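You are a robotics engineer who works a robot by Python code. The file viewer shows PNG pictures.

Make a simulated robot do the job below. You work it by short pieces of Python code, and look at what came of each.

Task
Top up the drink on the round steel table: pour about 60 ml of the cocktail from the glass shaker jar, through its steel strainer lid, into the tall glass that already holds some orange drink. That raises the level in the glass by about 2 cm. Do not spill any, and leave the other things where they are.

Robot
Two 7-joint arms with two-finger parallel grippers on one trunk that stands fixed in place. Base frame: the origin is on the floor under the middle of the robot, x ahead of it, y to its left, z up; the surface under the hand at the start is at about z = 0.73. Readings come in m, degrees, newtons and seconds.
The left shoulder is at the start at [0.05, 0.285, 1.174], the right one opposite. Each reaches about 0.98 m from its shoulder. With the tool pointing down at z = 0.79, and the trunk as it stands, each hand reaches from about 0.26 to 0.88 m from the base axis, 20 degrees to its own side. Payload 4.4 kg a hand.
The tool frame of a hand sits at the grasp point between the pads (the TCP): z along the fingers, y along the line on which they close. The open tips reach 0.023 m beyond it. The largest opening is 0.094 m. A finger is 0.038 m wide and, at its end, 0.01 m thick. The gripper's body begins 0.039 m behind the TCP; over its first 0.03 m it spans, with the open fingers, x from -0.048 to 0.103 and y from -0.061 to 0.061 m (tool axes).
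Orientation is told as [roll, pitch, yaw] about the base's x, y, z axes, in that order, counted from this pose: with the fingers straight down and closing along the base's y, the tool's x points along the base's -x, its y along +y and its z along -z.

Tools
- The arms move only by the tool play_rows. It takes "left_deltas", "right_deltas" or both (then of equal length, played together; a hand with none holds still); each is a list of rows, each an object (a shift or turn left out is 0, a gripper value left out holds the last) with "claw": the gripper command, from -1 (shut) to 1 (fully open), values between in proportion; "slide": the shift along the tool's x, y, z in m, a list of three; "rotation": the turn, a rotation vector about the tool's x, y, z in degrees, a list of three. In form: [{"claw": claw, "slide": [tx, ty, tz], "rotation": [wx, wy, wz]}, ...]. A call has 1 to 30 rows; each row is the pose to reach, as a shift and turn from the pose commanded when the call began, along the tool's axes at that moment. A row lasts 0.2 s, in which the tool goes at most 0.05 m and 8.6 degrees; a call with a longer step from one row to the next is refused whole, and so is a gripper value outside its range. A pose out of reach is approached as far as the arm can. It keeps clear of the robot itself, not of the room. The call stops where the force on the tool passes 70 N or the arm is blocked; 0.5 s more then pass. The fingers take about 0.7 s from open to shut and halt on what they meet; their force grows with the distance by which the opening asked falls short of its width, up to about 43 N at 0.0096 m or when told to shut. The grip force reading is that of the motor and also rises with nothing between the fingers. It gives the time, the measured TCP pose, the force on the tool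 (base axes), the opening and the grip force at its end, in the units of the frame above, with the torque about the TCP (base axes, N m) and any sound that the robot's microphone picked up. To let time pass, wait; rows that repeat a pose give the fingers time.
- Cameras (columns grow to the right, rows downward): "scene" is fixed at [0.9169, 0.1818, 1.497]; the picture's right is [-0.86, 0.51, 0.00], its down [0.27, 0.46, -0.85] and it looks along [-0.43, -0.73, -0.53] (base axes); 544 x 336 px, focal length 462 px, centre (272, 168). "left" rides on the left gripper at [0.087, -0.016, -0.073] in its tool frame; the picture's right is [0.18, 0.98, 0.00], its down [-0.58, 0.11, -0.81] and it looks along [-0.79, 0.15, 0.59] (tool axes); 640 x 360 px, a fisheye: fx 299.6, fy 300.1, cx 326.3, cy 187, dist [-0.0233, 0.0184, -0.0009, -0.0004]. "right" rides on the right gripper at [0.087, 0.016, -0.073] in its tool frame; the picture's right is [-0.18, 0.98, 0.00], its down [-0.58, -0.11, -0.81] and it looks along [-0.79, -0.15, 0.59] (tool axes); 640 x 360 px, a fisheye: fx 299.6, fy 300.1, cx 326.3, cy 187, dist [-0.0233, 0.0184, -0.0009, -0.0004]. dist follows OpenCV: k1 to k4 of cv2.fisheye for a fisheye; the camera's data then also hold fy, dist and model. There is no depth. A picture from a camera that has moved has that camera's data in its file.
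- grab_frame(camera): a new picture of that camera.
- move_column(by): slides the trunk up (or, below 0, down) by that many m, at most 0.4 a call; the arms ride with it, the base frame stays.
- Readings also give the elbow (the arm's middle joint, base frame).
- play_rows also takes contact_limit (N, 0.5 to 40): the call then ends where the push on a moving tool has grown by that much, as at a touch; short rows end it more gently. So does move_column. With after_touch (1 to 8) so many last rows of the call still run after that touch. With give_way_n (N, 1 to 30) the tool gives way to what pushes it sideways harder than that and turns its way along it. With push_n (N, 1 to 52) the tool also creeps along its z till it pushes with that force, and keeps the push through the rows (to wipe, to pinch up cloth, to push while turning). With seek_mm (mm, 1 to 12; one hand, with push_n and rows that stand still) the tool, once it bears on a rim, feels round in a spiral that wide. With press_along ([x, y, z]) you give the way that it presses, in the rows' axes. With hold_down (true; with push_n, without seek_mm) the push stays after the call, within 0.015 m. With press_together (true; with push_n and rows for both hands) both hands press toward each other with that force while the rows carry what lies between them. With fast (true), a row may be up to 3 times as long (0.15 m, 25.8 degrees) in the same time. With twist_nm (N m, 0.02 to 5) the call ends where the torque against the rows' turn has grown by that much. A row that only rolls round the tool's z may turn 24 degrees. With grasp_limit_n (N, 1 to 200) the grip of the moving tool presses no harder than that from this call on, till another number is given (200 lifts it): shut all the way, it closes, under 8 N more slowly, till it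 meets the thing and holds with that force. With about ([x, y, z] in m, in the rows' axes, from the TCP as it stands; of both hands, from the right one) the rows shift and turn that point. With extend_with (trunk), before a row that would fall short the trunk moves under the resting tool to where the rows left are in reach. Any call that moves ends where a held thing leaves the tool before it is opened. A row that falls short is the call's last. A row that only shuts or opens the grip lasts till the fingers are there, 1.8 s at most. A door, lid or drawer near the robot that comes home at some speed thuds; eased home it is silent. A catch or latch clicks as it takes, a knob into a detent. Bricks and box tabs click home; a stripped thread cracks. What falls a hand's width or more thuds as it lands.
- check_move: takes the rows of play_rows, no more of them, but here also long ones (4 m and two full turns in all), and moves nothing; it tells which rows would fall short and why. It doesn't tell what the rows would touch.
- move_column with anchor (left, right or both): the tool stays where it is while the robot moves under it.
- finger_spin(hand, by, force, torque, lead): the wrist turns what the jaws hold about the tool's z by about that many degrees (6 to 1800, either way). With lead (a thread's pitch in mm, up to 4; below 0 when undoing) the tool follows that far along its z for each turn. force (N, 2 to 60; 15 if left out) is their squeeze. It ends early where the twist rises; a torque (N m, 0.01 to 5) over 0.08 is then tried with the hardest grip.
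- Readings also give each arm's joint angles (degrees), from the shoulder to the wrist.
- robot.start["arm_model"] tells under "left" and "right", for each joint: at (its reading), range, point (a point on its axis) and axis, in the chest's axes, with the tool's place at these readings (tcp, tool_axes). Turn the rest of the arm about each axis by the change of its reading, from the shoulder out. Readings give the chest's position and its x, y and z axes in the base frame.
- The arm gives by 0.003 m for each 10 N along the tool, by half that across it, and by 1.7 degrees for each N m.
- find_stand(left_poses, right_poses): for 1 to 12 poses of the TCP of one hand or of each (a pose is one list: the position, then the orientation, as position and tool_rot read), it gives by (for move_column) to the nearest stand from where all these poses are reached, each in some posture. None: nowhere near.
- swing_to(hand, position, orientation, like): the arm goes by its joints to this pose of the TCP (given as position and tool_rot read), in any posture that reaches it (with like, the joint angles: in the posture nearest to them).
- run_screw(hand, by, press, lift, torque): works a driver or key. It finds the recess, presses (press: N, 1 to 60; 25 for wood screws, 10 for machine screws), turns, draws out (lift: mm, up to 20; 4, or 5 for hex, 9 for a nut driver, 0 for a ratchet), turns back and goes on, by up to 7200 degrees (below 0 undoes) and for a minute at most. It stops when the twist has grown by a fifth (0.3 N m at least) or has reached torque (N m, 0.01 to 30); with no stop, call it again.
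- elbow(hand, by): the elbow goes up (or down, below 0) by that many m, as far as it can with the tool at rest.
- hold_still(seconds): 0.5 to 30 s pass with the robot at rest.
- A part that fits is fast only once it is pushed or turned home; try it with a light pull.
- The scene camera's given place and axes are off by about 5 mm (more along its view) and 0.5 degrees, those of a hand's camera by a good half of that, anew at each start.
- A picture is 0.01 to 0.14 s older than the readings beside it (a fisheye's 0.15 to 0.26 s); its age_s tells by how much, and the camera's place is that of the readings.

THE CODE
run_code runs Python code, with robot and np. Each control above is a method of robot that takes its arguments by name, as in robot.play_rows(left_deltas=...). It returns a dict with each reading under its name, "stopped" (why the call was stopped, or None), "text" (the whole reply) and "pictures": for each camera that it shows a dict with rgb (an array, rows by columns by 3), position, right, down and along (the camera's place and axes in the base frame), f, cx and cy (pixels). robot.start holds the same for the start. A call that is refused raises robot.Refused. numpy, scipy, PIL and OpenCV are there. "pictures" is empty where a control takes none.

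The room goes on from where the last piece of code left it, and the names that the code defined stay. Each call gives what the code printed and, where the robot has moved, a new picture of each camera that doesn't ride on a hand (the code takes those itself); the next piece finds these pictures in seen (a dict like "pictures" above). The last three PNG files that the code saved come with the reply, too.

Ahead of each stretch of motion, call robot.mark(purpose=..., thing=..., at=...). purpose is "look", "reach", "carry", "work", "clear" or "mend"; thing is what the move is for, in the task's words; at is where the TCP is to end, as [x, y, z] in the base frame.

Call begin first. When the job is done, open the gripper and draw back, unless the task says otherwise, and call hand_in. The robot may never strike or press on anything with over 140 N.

Request:
begin()

```text
The code runs in /workdir/runs/start0.
time_s: 0.0
left_position: [0.5868, -0.0998, 1.2212]
left_tool_rot: [0.0, 0.0, 0.2]
left_force: [-0.4, 1.4, -0.3]
left_wrist_torque: [-0.01, 0.01, 0.0]
left_gripper_width: 0.094
left_grip_force: 0.2
left_joint angles: [103.1, -0.2, -77.8, 70.7, -81.3, 105.6, -106.4]
left_elbow: [0.4586, 0.2629, 1.2742]
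right_position: [0.3674, -0.5151, 1.1779]
right_tool_rot: [0.0, 0.1, 0.1]
right_force: [-0.6, 0.1, -0.3]
right_wrist_torque: [-0.02, 0.0, -0.01]
right_gripper_width: 0.0941
right_grip_force: 0.1
right_joint angles: [-20.0, 87.3, 48.6, 123.2, 104.4, -115.2, 34.9]
right_elbow: [0.0618, -0.7025, 1.163]
trunk travel left (down, up): [-0.253, 0.31]
chest position: [-0.0006, -0.0007, 1.1749]
chest axes: [[1.0, 0.0004, 0.0], [-0.0004, 1.0, 0.0], [0.0, 0.0, 1.0]]
at 0 s; pictures: scene
```

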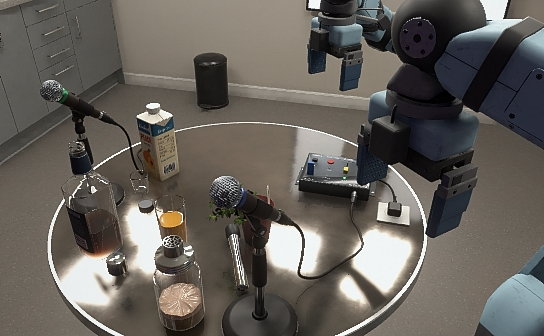

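```python
from PIL import Image
import cv2, json
print(robot.start.keys())
print(robot.start['arm_model'])
P={}
for c in ['scene','left','right']:
    r=robot.grab_frame(camera=c)
    p=r['pictures'][c]; P[c]=p
    print(c,{k:v for k,v in p.items() if k!='rgb'})
    im=Image.fromarray(p['rgb']); s=3 if c=='scene' else 2
    im.resize((im.width*s,im.height*s),Image.LANCZOS).save(c+'.png')
```

```text
dict_keys(['stopped', 'text', 'time_s', 'left_position', 'left_tool_rot', 'left_force', 'left_wrist_torque', 'left_gripper_width', 'left_grip_force', 'left_joint angles', 'left_elbow', 'right_position', 'right_tool_rot', 'right_force', 'right_wrist_torque', 'right_gripper_width', 'right_grip_force', 'right_joint angles', 'right_elbow', 'trunk travel left (down, up)', 'chest position', 'chest axes', 'pictures', 'arm_model'])
{'left': {'at': [103.08, -0.23, -77.8, 70.7, -81.29, 105.57, -106.38], 'range': [[-66.0, 170.0], [-23.0, 147.0], [-147.0, 147.0], [2.0, 144.0], [-164.0, 164.0], [-115.0, 115.0], [-172.0, 172.0]], 'point': [[0.05, 0.2094, 0.0], [0.05, 0.285, 0.0], [0.1727, 0.2845, 0.0285], [0.4581, 0.2637, 0.0991], [0.5118, 0.1519, 0.1364], [0.5861, -0.0994, 0.2093], [0.5861, -0.0994, 0.1543]], 'axis': [[0.0, -1.0, 0.0], [-0.2262, 0.0, 0.9741], [-0.9741, 0.0041, -0.2262], [0.2203, -0.2113, -0.9523], [-0.2732, 0.9238, -0.2682], [0.9589, 0.2836, -0.0001], [0.0002, -0.0002, 1.0]], 'slides': [False, False, False, False, False, False, False], 'tcp': [0.5861, -0.0993, 0.0473], 'tool_axes': [[-1.0, -0.0016, 0.0002], [-0.0016, 1.0, 0.0002], [-0.0002, 0.0002, -1.0]]}, 'right': {'at': [-19.96, 87.27, 48.64, 123.23, 104.4, -115.17, 34.86], 'range': [[-66.0, 170.0], [-23.0, 147.0], [-147.0, 147.0], [2.0, 144.0], [-164.0, 164.0], [-115.0, 115.0], [-172.0, 172.0]], 'point': [[0.05, -0.2094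, 0.0], [0.05, -0.285, 0.0], [0.048, -0.4109, -0.0056], [0.0607, -0.7052, -0.0092], [0.1651, -0.6561, 0.0497], [0.367, -0.5153, 0.1654], [0.367, -0.5153, 0.1104]], 'axis': [[0.0, -1.0, 0.0], [-0.9399, 0.0, 0.3413], [-0.0163, -0.9989, -0.0448], [-0.4802, -0.0315, 0.8766], [0.7425, 0.5176, 0.4253], [0.5718, -0.8204, 0.0001], [0.0001, 0.0, -1.0]], 'slides': [False, False, False, False, False, False, False], 'tcp': [0.3671, -0.5153, 0.0034], 'tool_axes': [[-1.0, -0.0003, -0.0001], [-0.0003, 1.0, 0.0], [0.0001, 0.0, -1.0]]}}
scene {'position': array([0.9169, 0.1818, 1.497 ]), 'right': array([-0.8616,  0.5076,  0.    ]), 'down': array([ 0.2698,  0.4579, -0.8471]), 'along': array([-0.43  , -0.7298, -0.5315]), 'f': 461.6, 'cx': 272.0, 'cy': 168.0, 'age_s': 0.13}
left {'position': array([ 0.4991, -0.1145,  1.2948]), 'right': array([-0.1867,  0.9824, -0.0013]), 'down': array([0.5821, 0.1117, 0.8053]), 'along': array([ 0.7913,  0.1497, -0.5928]), 'f': 299.6, 'cx': 326.3, 'cy': 187.0, 'fy': 300.1, 'dist': array([-0.0233,  0.0184, -0.0009, -0.0004]), 'model': 'fisheye', 'age_s': 0.23}
right {'position': array([ 0.279 , -0.4989,  1.2511]), 'right': array([1.851e-01, 9.827e-01, 7.000e-04]), 'down': array([ 0.5799, -0.1098,  0.8073]), 'along': array([ 0.7934, -0.149 , -0.5902]), 'f': 299.6, 'cx': 326.3, 'cy': 187.0, 'fy': 300.1, 'dist': array([-0.0233,  0.0184, -0.0009, -0.0004]), 'model': 'fisheye', 'age_s': 0.225}
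at 0 s; pictures: scene.png, left.png, right.png
```

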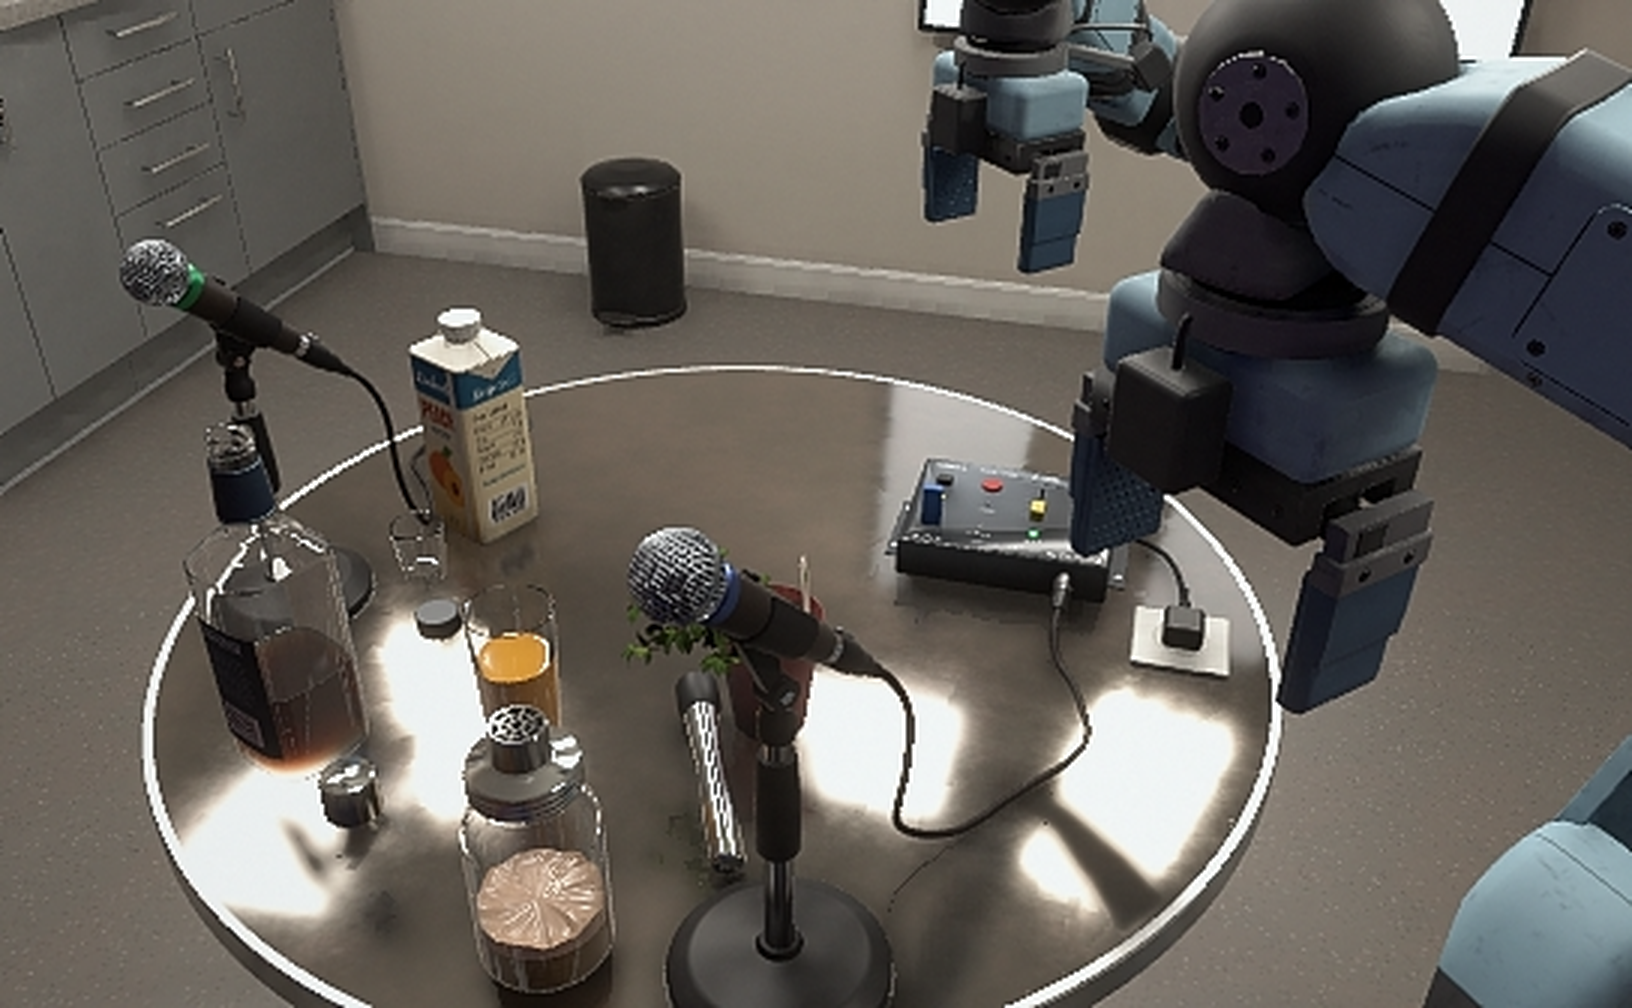

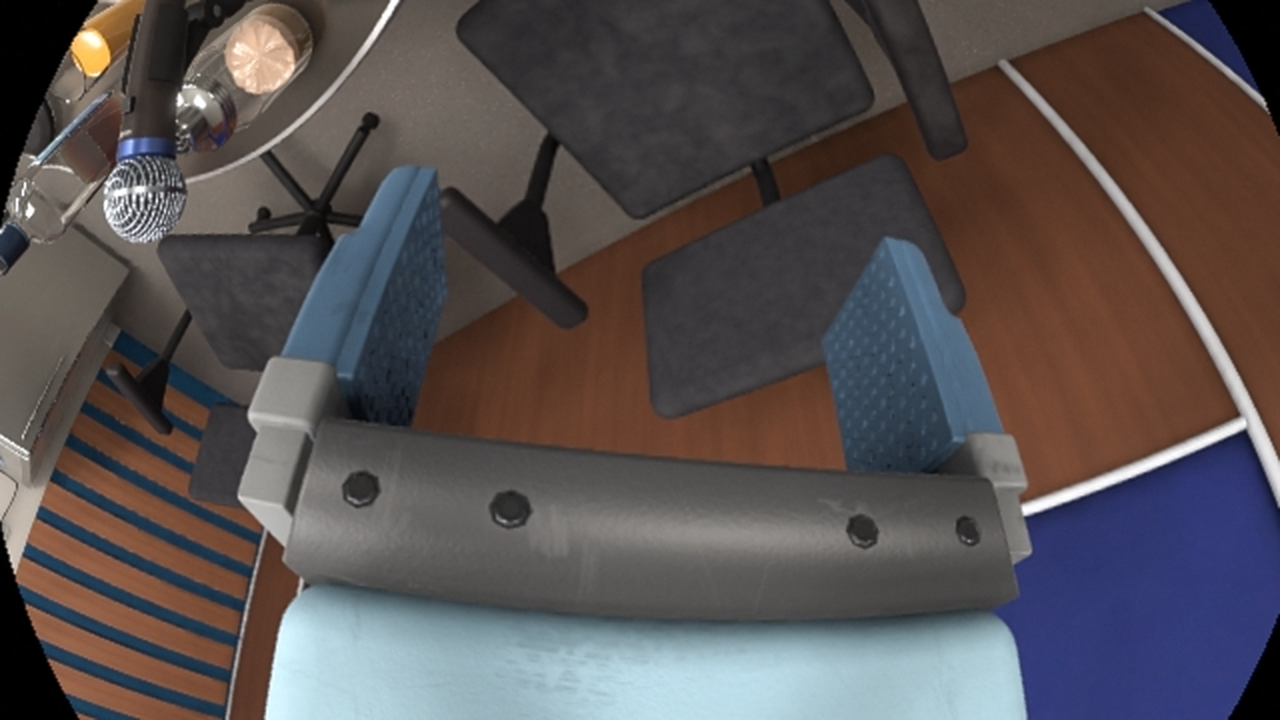

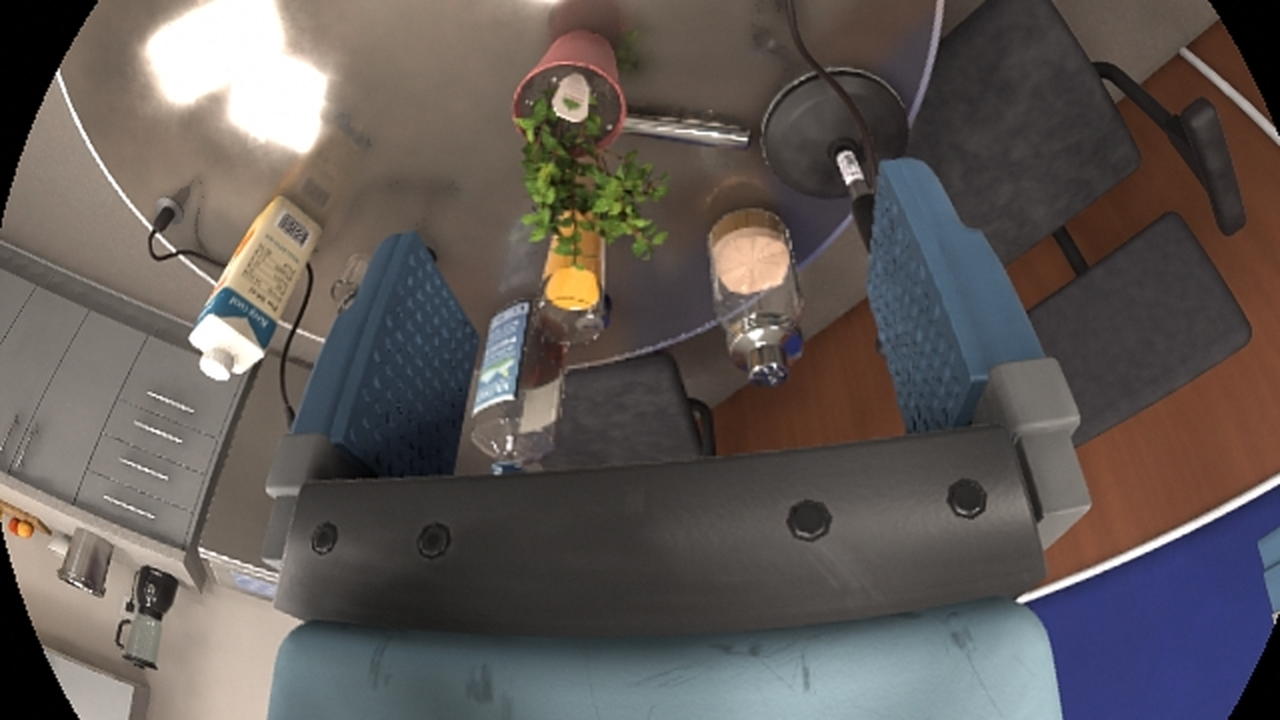

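```python
from PIL import ImageDraw
from scipy.spatial.transform import Rotation as Rot
def ray(p,u,v):
    if p.get('model')=='fisheye':
        K=np.array([[p['f'],0,p['cx']],[0,p['fy'],p['cy']],[0,0,1]])
        xd=(u-p['cx'])/p['f']; yd=(v-p['cy'])/p['fy']; td=np.hypot(xd,yd); k=p['dist']; t=td
        for _ in range(20):
            t=td/(1+k[0]*t**2+k[1]*t**4+k[2]*t**6+k[3]*t**8)
        c=np.array([np.sin(t)*xd/max(td,1e-9),np.sin(t)*yd/max(td,1e-9),np.cos(t)])
    else:
        c=np.array([(u-p['cx'])/p['f'],(v-p['cy'])/p['f'],1.]); c/=np.linalg.norm(c)
    d=c[0]*np.array(p['right'])+c[1]*np.array(p['down'])+c[2]*np.array(p['along'])
    return np.array(p['position']),d/np.linalg.norm(d)
def proj(p,X):
    X=np.atleast_2d(X)-np.array(p['position'])
    c=np.stack([X@p['right'],X@p['down'],X@p['along']],1)
    if p.get('model')=='fisheye':
        r=np.hypot(c[:,0],c[:,1]); t=np.arctan2(r,c[:,2]); k=p['dist']
        td=t*(1+k[0]*t**2+k[1]*t**4+k[2]*t**6+k[3]*t**8)
        return np.stack([p['cx']+p['f']*td*c[:,0]/r,p['cy']+p['fy']*td*c[:,1]/r],1)
    return np.stack([p['cx']+p['f']*c[:,0]/c[:,2],p['cy']+p['f']*c[:,1]/c[:,2]],1)
def onz(p,u,v,z):
    o,d=ray(p,u,v); return o+d*(z-o[2])/d[2]
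def tri(obs):
    A=np.zeros((3,3));b=np.zeros(3);R=[]
    for p,u,v in obs:
        o,d=ray(p,u,v);M=np.eye(3)-np.outer(d,d);A+=M;b+=M@o;R.append((o,M))
    X=np.linalg.solve(A,b)
    return X,[round(float(np.linalg.norm(M@(X-o))),4) for o,M in R]
def crop(p,box,s,name,grid=10,pts=None,lines=None):
    im=Image.fromarray(p['rgb']).crop(box); im=im.resize((im.width*s,im.height*s),Image.BICUBIC)
    d=ImageDraw.Draw(im)
    f=lambda u,v:((u-box[0]+.5)*s,(v-box[1]+.5)*s)
    if grid:
        for u in range((box[0]//grid+1)*grid,box[2],grid):
            x=f(u,0)[0]; d.line([(x,0),(x,8)],fill=(0,255,0)); d.text((x-8,10),str(u),fill=(0,255,0))
        for v in range((box[1]//grid+1)*grid,box[3],grid):
            y=f(0,v)[1]; d.line([(0,y),(8,y)],fill=(0,255,0)); d.text((10,y-5),str(v),fill=(0,255,0))
    if pts is not None:
        for u,v in pts:
            x,y=f(u,v); d.ellipse([x-1.2,y-1.2,x+1.2,y+1.2],fill=(255,0,255))
    if lines is not None:
        for L in lines: d.line([f(u,v) for u,v in L],fill=(0,255,255))
    im.save(name)
P0=dict(P)
crop(P['scene'],(130,180,230,336),8,'a.png')
crop(P['right'],(240,80,420,210),7,'b.png')
crop(P['left'],(0,0,180,140),7,'c.png')
```

```text
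at 0 s; pictures: a.png, b.png, c.png
```

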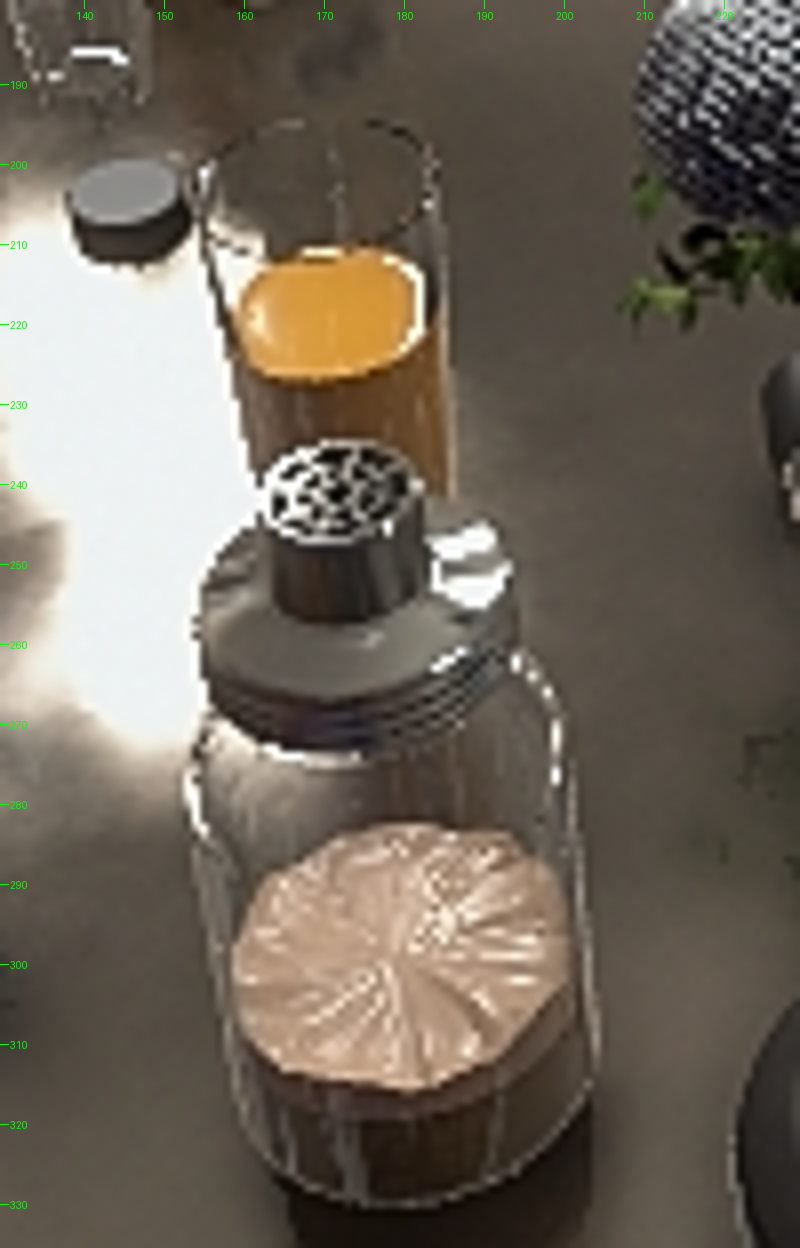

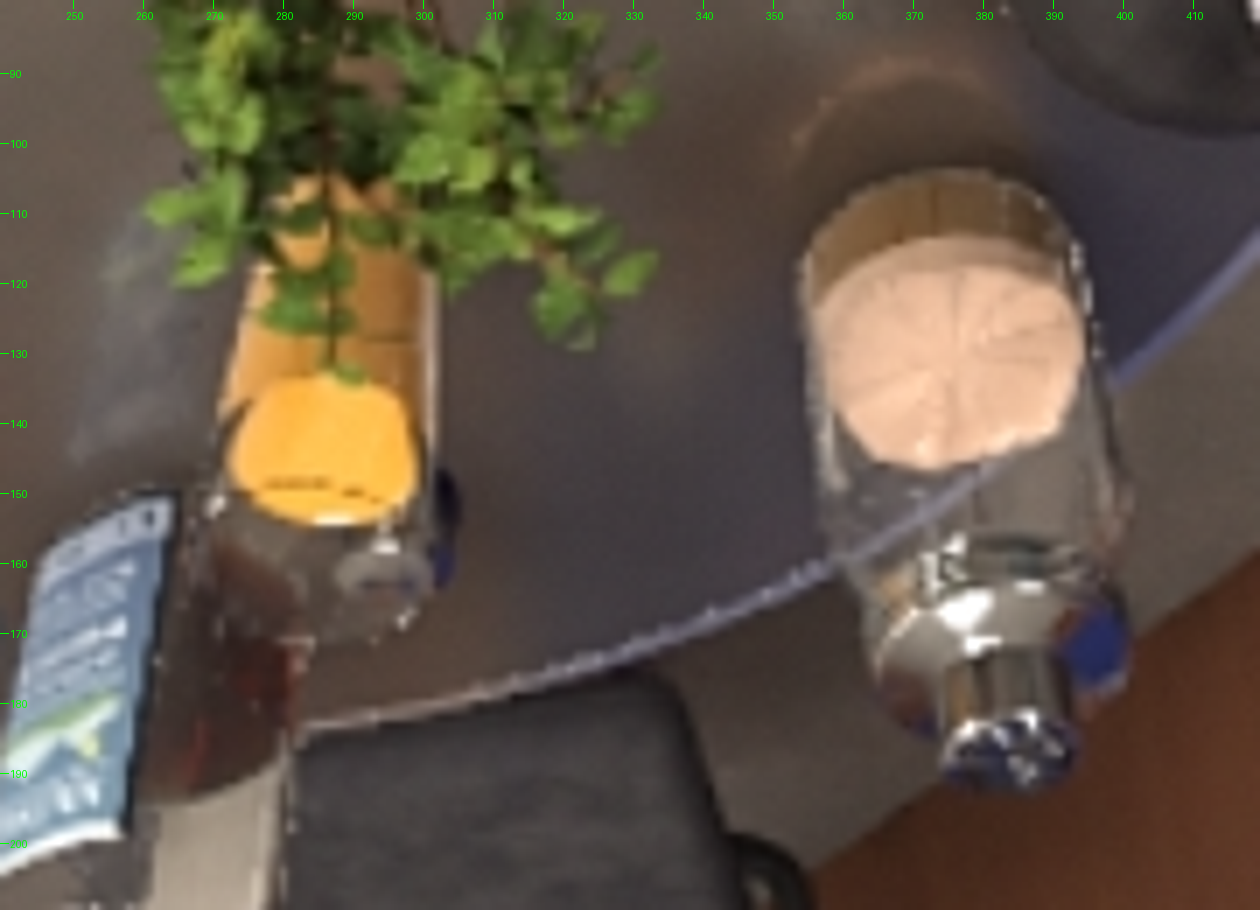

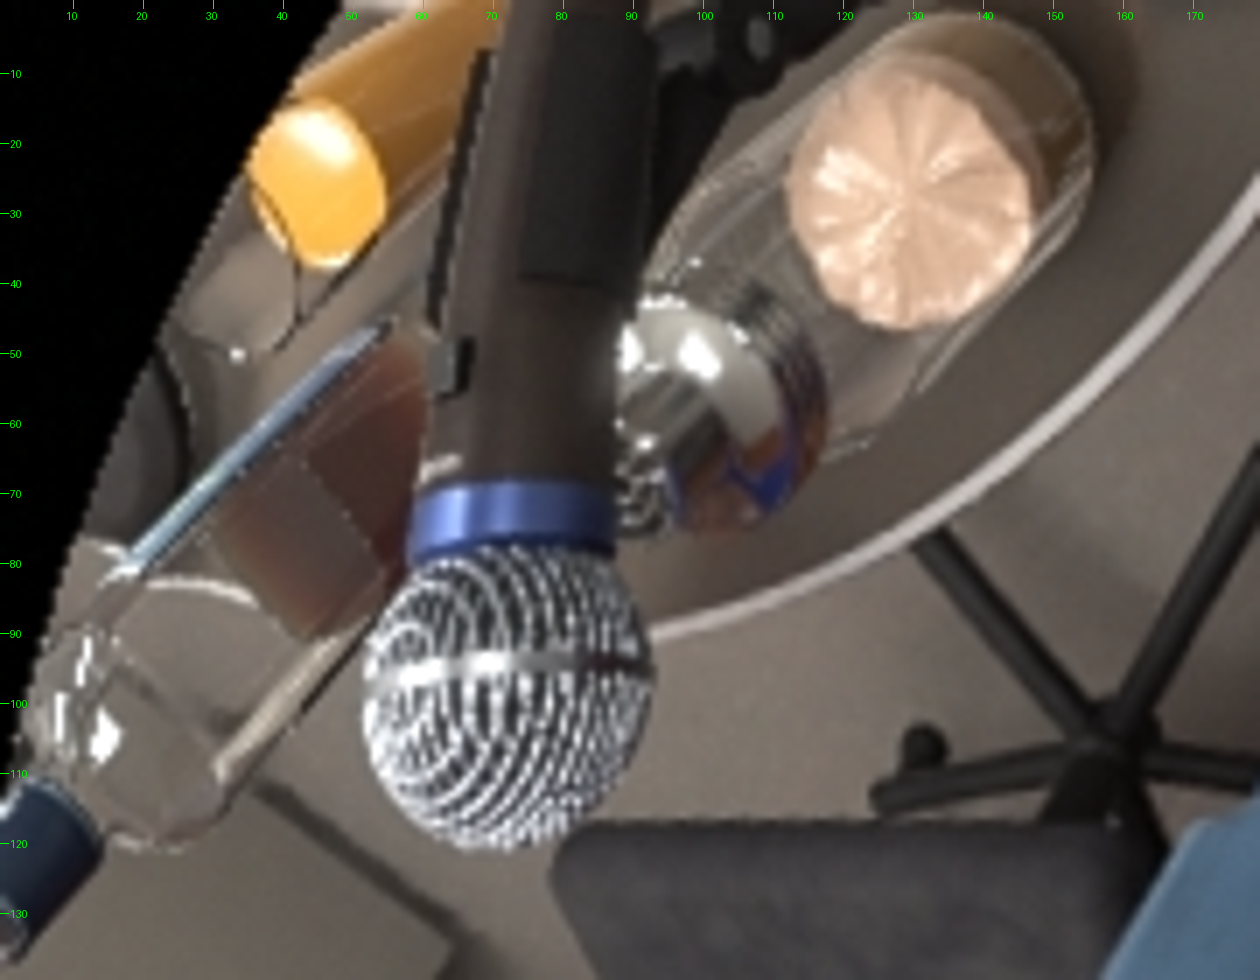

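```python
S,L,R=P0['scene'],P0['left'],P0['right']
print('spout top',tri([(S,171.8,240.8),(R,383.8,186.7)]))
print('jar liquid',tri([(S,179.3,299),(R,375.5,131.5),(L,129,28.7)]))
print('glass liquid',tri([(S,171,218.5),(R,285.8,143.8),(L,45,25.8)]))
print('glass rim',tri([(S,169.2,202.8),(R,285,160)]))
print('mic head',tri([(S,225.5,191.5),(L,72,99.5)]))
crop(P['scene'],(10,60,210,300),5,'a.png')
crop(P['scene'],(190,140,420,336),5,'b.png')
crop(P['right'],(220,0,480,250),5,'c.png')
```

```text
spout top (array([ 0.74309721, -0.47714646,  0.92287974]), [0.0028, 0.0028])
jar liquid (array([ 0.745074  , -0.47704906,  0.76896798]), [0.003, 0.0025, 0.0009])
glass liquid (array([ 0.68955749, -0.66068512,  0.82810628]), [0.0032, 0.0022, 0.0011])
glass rim (array([ 0.6886474 , -0.6584522 ,  0.87435402]), [0.0033, 0.0033])
mic head (array([ 0.67890332, -0.36480112,  1.08133218]), [0.0009, 0.0009])
at 0 s; pictures: a.png, b.png, c.png
```

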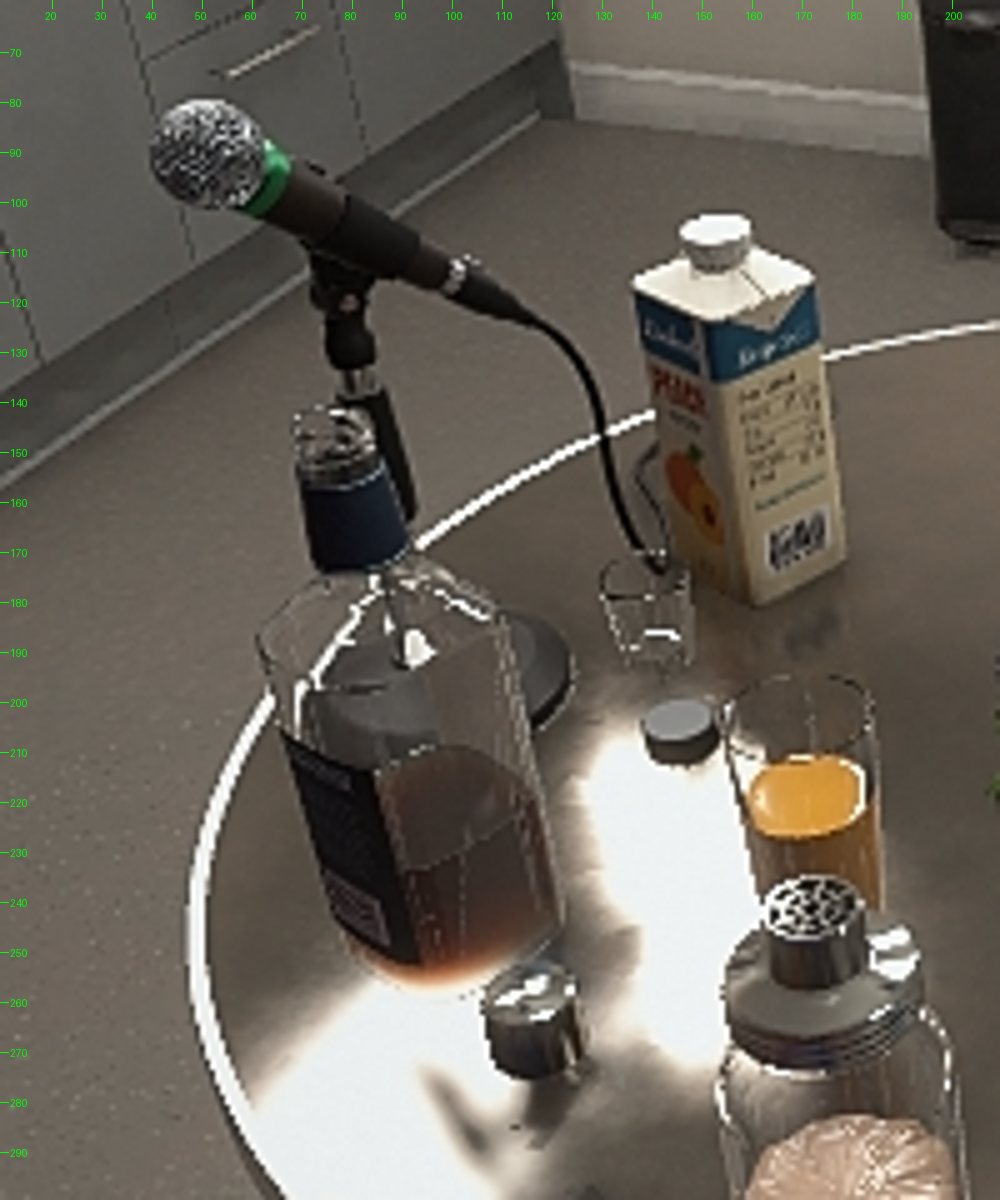

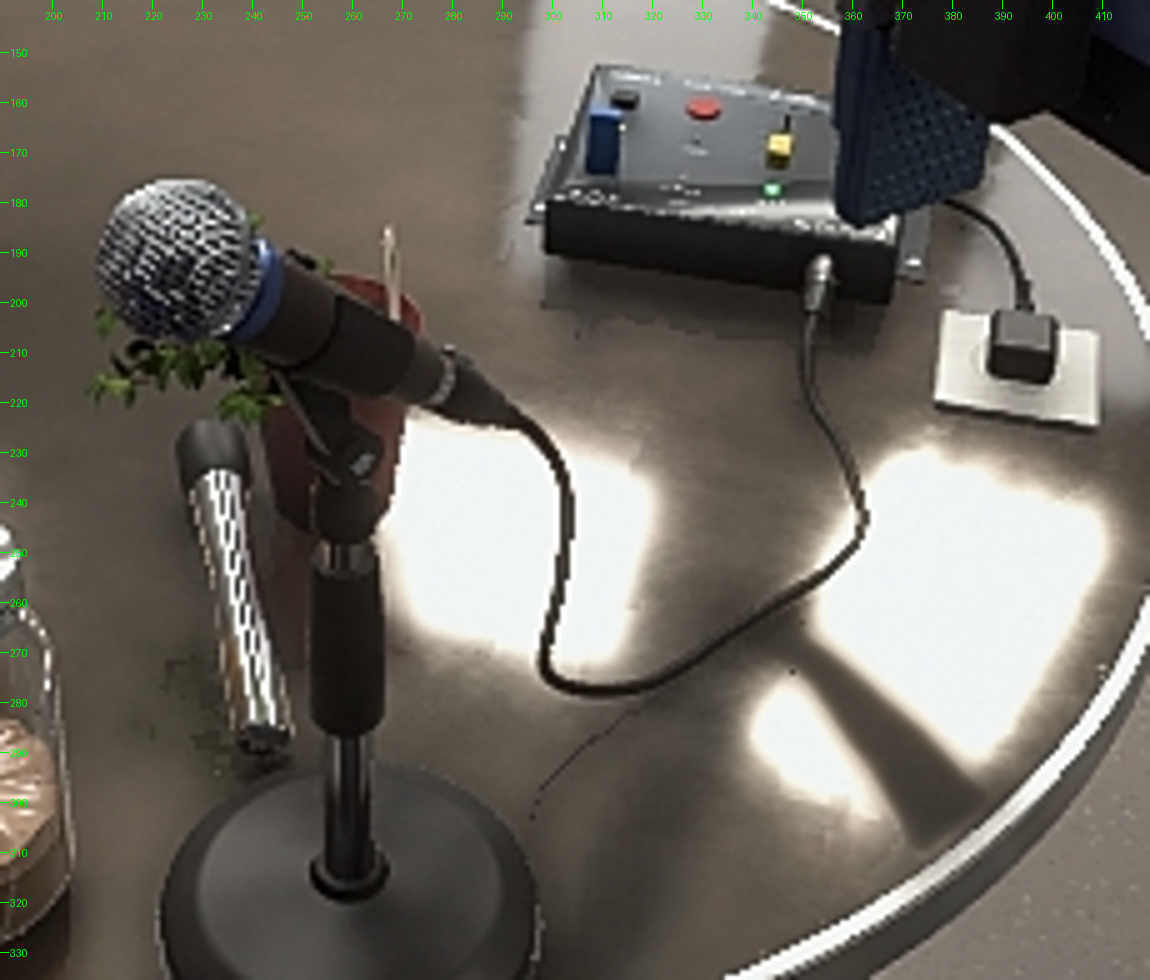

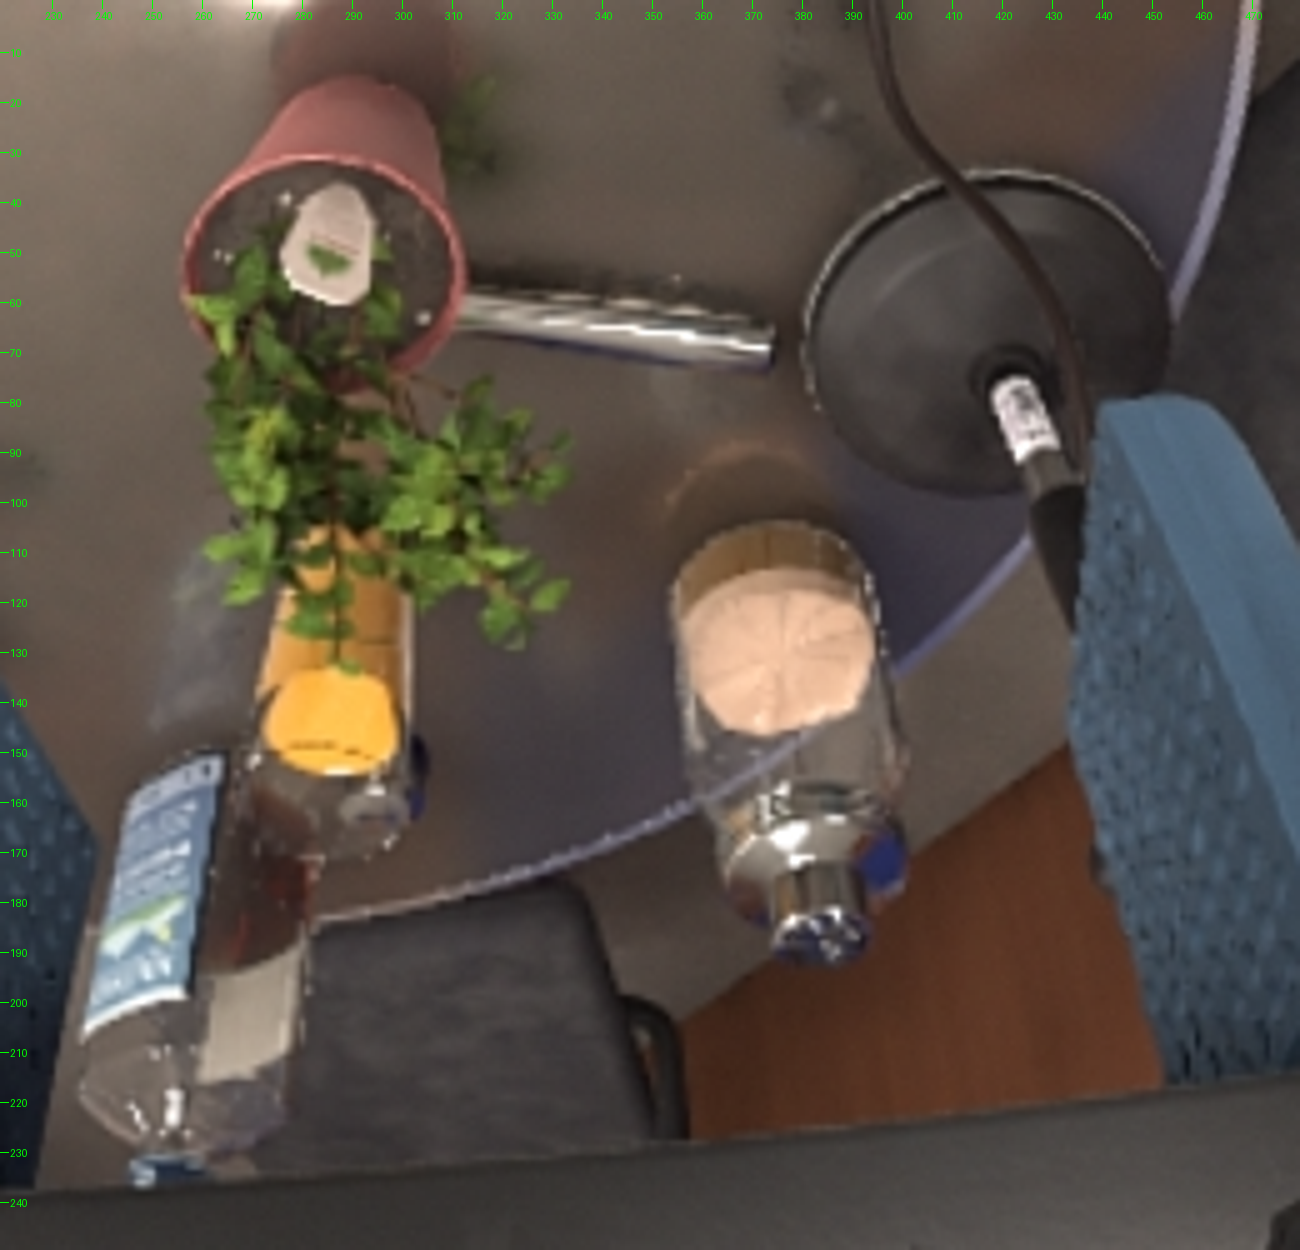

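```python
np.set_printoptions(precision=4,suppress=True)
print('mic pole base',tri([(S,259,314),(R,421,75)]))
print('muddler end',tri([(S,242,287),(R,373,69)]))
print('carton cap',tri([(S,152.5,105),(R,108,183)]))
print('carton bottom corner',tri([(S,178.5,171),(R,140,98)]),tri([(S,161,180),(R,161,114)]))
print('label top',tri([(S,267,185),(R,285,58)]))
for z in (0.80,0.81,0.82): print('pot',z,onz(R,284,54,z),onz(R,256,54,z),onz(R,312,54,z),onz(S,274,205,z))
print('pot base',onz(S,256,238,.73),onz(R,290,15,.73),onz(S,256,246,.73))
print('leaf',tri([(S,209,217),(R,321,126)]),tri([(S,238,221),(R,331,92)]),tri([(S,210,203),(R,288,131)]))
print('bottle top',[onz(S,76,145,z) for z in (.95,.98,1.0,1.02)])
print('bottle neck bottom',tri([(S,81,170),(R,253,234),(L,8,116)]))
print('bottle base',[onz(S,*q,.73) for q in [(100,259),(122,245),(81,253)]])
print('cap',onz(S,116,269,.73))
print('mic2 base',onz(S,98,196,.74),'head',onz(S,51,90,1.08))
print('mic tail',[onz(S,293,223,z) for z in (.98,1,1.02)])
print('table edge',[onz(S,*q,.73) for q in [(49,240),(64,200),(140,142),(250,123),(425,230),(335,335),(62,299)]])
print('table edge R',[onz(R,*q,.73) for q in [(469,0),(455,60),(400,133),(340,164),(285,183),(30,40),(75,112)]])
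print('table edge L',[onz(L,*q,.73) for q in [(95,90),(130,74),(178,27)]])
print('amp',[onz(S,*q,.73) for q in [(299,190),(367,200)]], onz(S,309,153,.77))
print('cable',onz(S,320,277,.73),onz(S,362,243,.73))
```

```text
mic pole base (array([ 0.6173, -0.3731,  0.7533]), [0.0028, 0.0028])
muddler end (array([ 0.6053, -0.4684,  0.7353]), [0.0048, 0.0048])
carton cap (array([ 0.5957, -1.0307,  0.9458]), [0.0048, 0.0048])
carton bottom corner (array([ 0.5502, -1.0131,  0.7208]), [0.0026, 0.0026]) (array([ 0.6149, -0.9848,  0.723 ]), [0.0047, 0.0047])
label top (array([ 0.47  , -0.5942,  0.8858]), [0.0035, 0.0035])
pot 0.8 [ 0.5033 -0.6127  0.8   ] [ 0.4914 -0.6589  0.8   ] [ 0.5135 -0.5669  0.8   ] [ 0.4377 -0.6216  0.8   ]
pot 0.81 [ 0.4983 -0.6101  0.81  ] [ 0.4866 -0.6554  0.81  ] [ 0.5083 -0.5654  0.81  ] [ 0.4446 -0.6101  0.81  ]
pot 0.82 [ 0.4934 -0.6076  0.82  ] [ 0.4819 -0.6518  0.82  ] [ 0.5031 -0.5639  0.82  ] [ 0.4514 -0.5985  0.82  ]
pot base [ 0.4994 -0.6061  0.73  ] [ 0.46   -0.5982  0.73  ] [ 0.5138 -0.5799  0.73  ]
leaf (array([ 0.6267, -0.5762,  0.864 ]), [0.0048, 0.0048]) (array([ 0.5691, -0.5486,  0.8485]), [0.0055, 0.0055]) (array([ 0.6096, -0.6251,  0.8726]), [0.0048, 0.0048])
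bottle top [array([ 0.8301, -0.9005,  0.95  ]), array([ 0.8349, -0.8412,  0.98  ]), array([ 0.8381, -0.8016,  1.    ]), array([ 0.8413, -0.762 ,  1.02  ])]
bottle neck bottom (array([ 0.8415, -0.7781,  0.9446]), [0.0042, 0.0022, 0.0024])
bottle base [array([ 0.8557, -0.7281,  0.73  ]), array([ 0.7972, -0.7511,  0.73  ]), array([ 0.8903, -0.7727,  0.73  ])]
cap [ 0.8315 -0.6754  0.73  ]
mic2 base [ 0.8015 -0.9784  0.74  ] head [ 0.8492 -0.9458  1.08  ]
mic tail [array([ 0.5596, -0.3513,  0.98  ]), array([ 0.5734, -0.3307,  1.    ]), array([ 0.5873, -0.3101,  1.02  ])]
table edge [array([ 0.9496, -0.8625,  0.73  ]), array([ 0.8869, -1.0226,  0.73  ]), array([ 0.6017, -1.2463,  0.73  ]), array([ 0.2074, -1.1827,  0.73  ]), array([ 0.1094, -0.4126,  0.73  ]), array([ 0.505 , -0.2712,  0.73  ]), array([ 0.9552, -0.6437,  0.73  ])]
table edge R [array([ 0.4649, -0.2707,  0.73  ]), array([ 0.5983, -0.292 ,  0.73  ]), array([ 0.7947, -0.4134,  0.73  ]), array([ 0.8841, -0.5752,  0.73  ]), array([ 0.9378, -0.745 ,  0.73  ]), array([ 0.2576, -1.2213,  0.73  ]), array([ 0.5045, -1.2495,  0.73  ])]
table edge L [array([ 0.9387, -0.6649,  0.73  ]), array([ 0.887 , -0.5292,  0.73  ]), array([ 0.7614, -0.3788,  0.73  ])]
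amp [array([ 0.2898, -0.7279,  0.73  ]), array([ 0.152 , -0.5896,  0.73  ])] [ 0.1843 -0.8337  0.77  ]
cable [ 0.4389 -0.4147  0.73  ] [ 0.2817 -0.456   0.73  ]
at 0 s; pictures: none, as the robot has not moved
```

```python
def avg(c,n=6):
    fr=[robot.grab_frame(camera=c)['pictures'][c] for _ in range(n)]
    p=dict(fr[-1]); p['rgb']=np.mean([f['rgb'].astype(float) for f in fr],0).round().astype(np.uint8); return p
A0={c:avg(c,8) for c in ['scene','left','right']}
def rectify(p,c,z0,z1,w=0.07,res=0.00025):
    # view on vertical plane through c, facing the camera
    d=np.array(c[:2])-p['position'][:2]; d/=np.linalg.norm(d); s=np.array([d[1],-d[0],0])
    xs=np.arange(-w,w,res); zs=np.arange(z1,z0,-res)
    X=np.array([c[0],c[1],0])[None,None]+xs[None,:,None]*s+zs[:,None,None]*np.array([0,0,1.])
    uv=proj(p,X.reshape(-1,3)).reshape(len(zs),len(xs),2).astype(np.float32)
    im=Image.fromarray(cv2.remap(p['rgb'],uv[...,0],uv[...,1],cv2.INTER_CUBIC)); dr=ImageDraw.Draw(im)
    for z in np.arange(np.ceil(z0*100)/100,z1,0.01):
        y=(z1-z)/res; dr.line([(0,y),(8,y)],fill=(0,255,0)); dr.text((10,y-5),'%.2f'%z,fill=(0,255,0))
        for x in np.arange(-0.05,0.051,0.01):
            xx=(x+w)/res; dr.ellipse([xx-.8,y-.8,xx+.8,y+.8],fill=(0,255,255))
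    return im
def hcat(ims,name):
    W=sum(i.width for i in ims);H=max(i.height for i in ims);o=Image.new('RGB',(W,H));x=0
    for i in ims:o.paste(i,(x,0));x+=i.width
    o.save(name)
J=np.array([0.745,-0.477,0.73]); G=np.array([0.6895,-0.6605,0.73])
hcat([rectify(A0[c],J,0.66,0.96) for c in A0],'a.png')
hcat([rectify(A0[c],G,0.69,0.93) for c in A0],'b.png')
print(robot.grab_frame(camera='scene')['text'])
```

```text
taken
at 0 s; pictures: a.png, b.png
```

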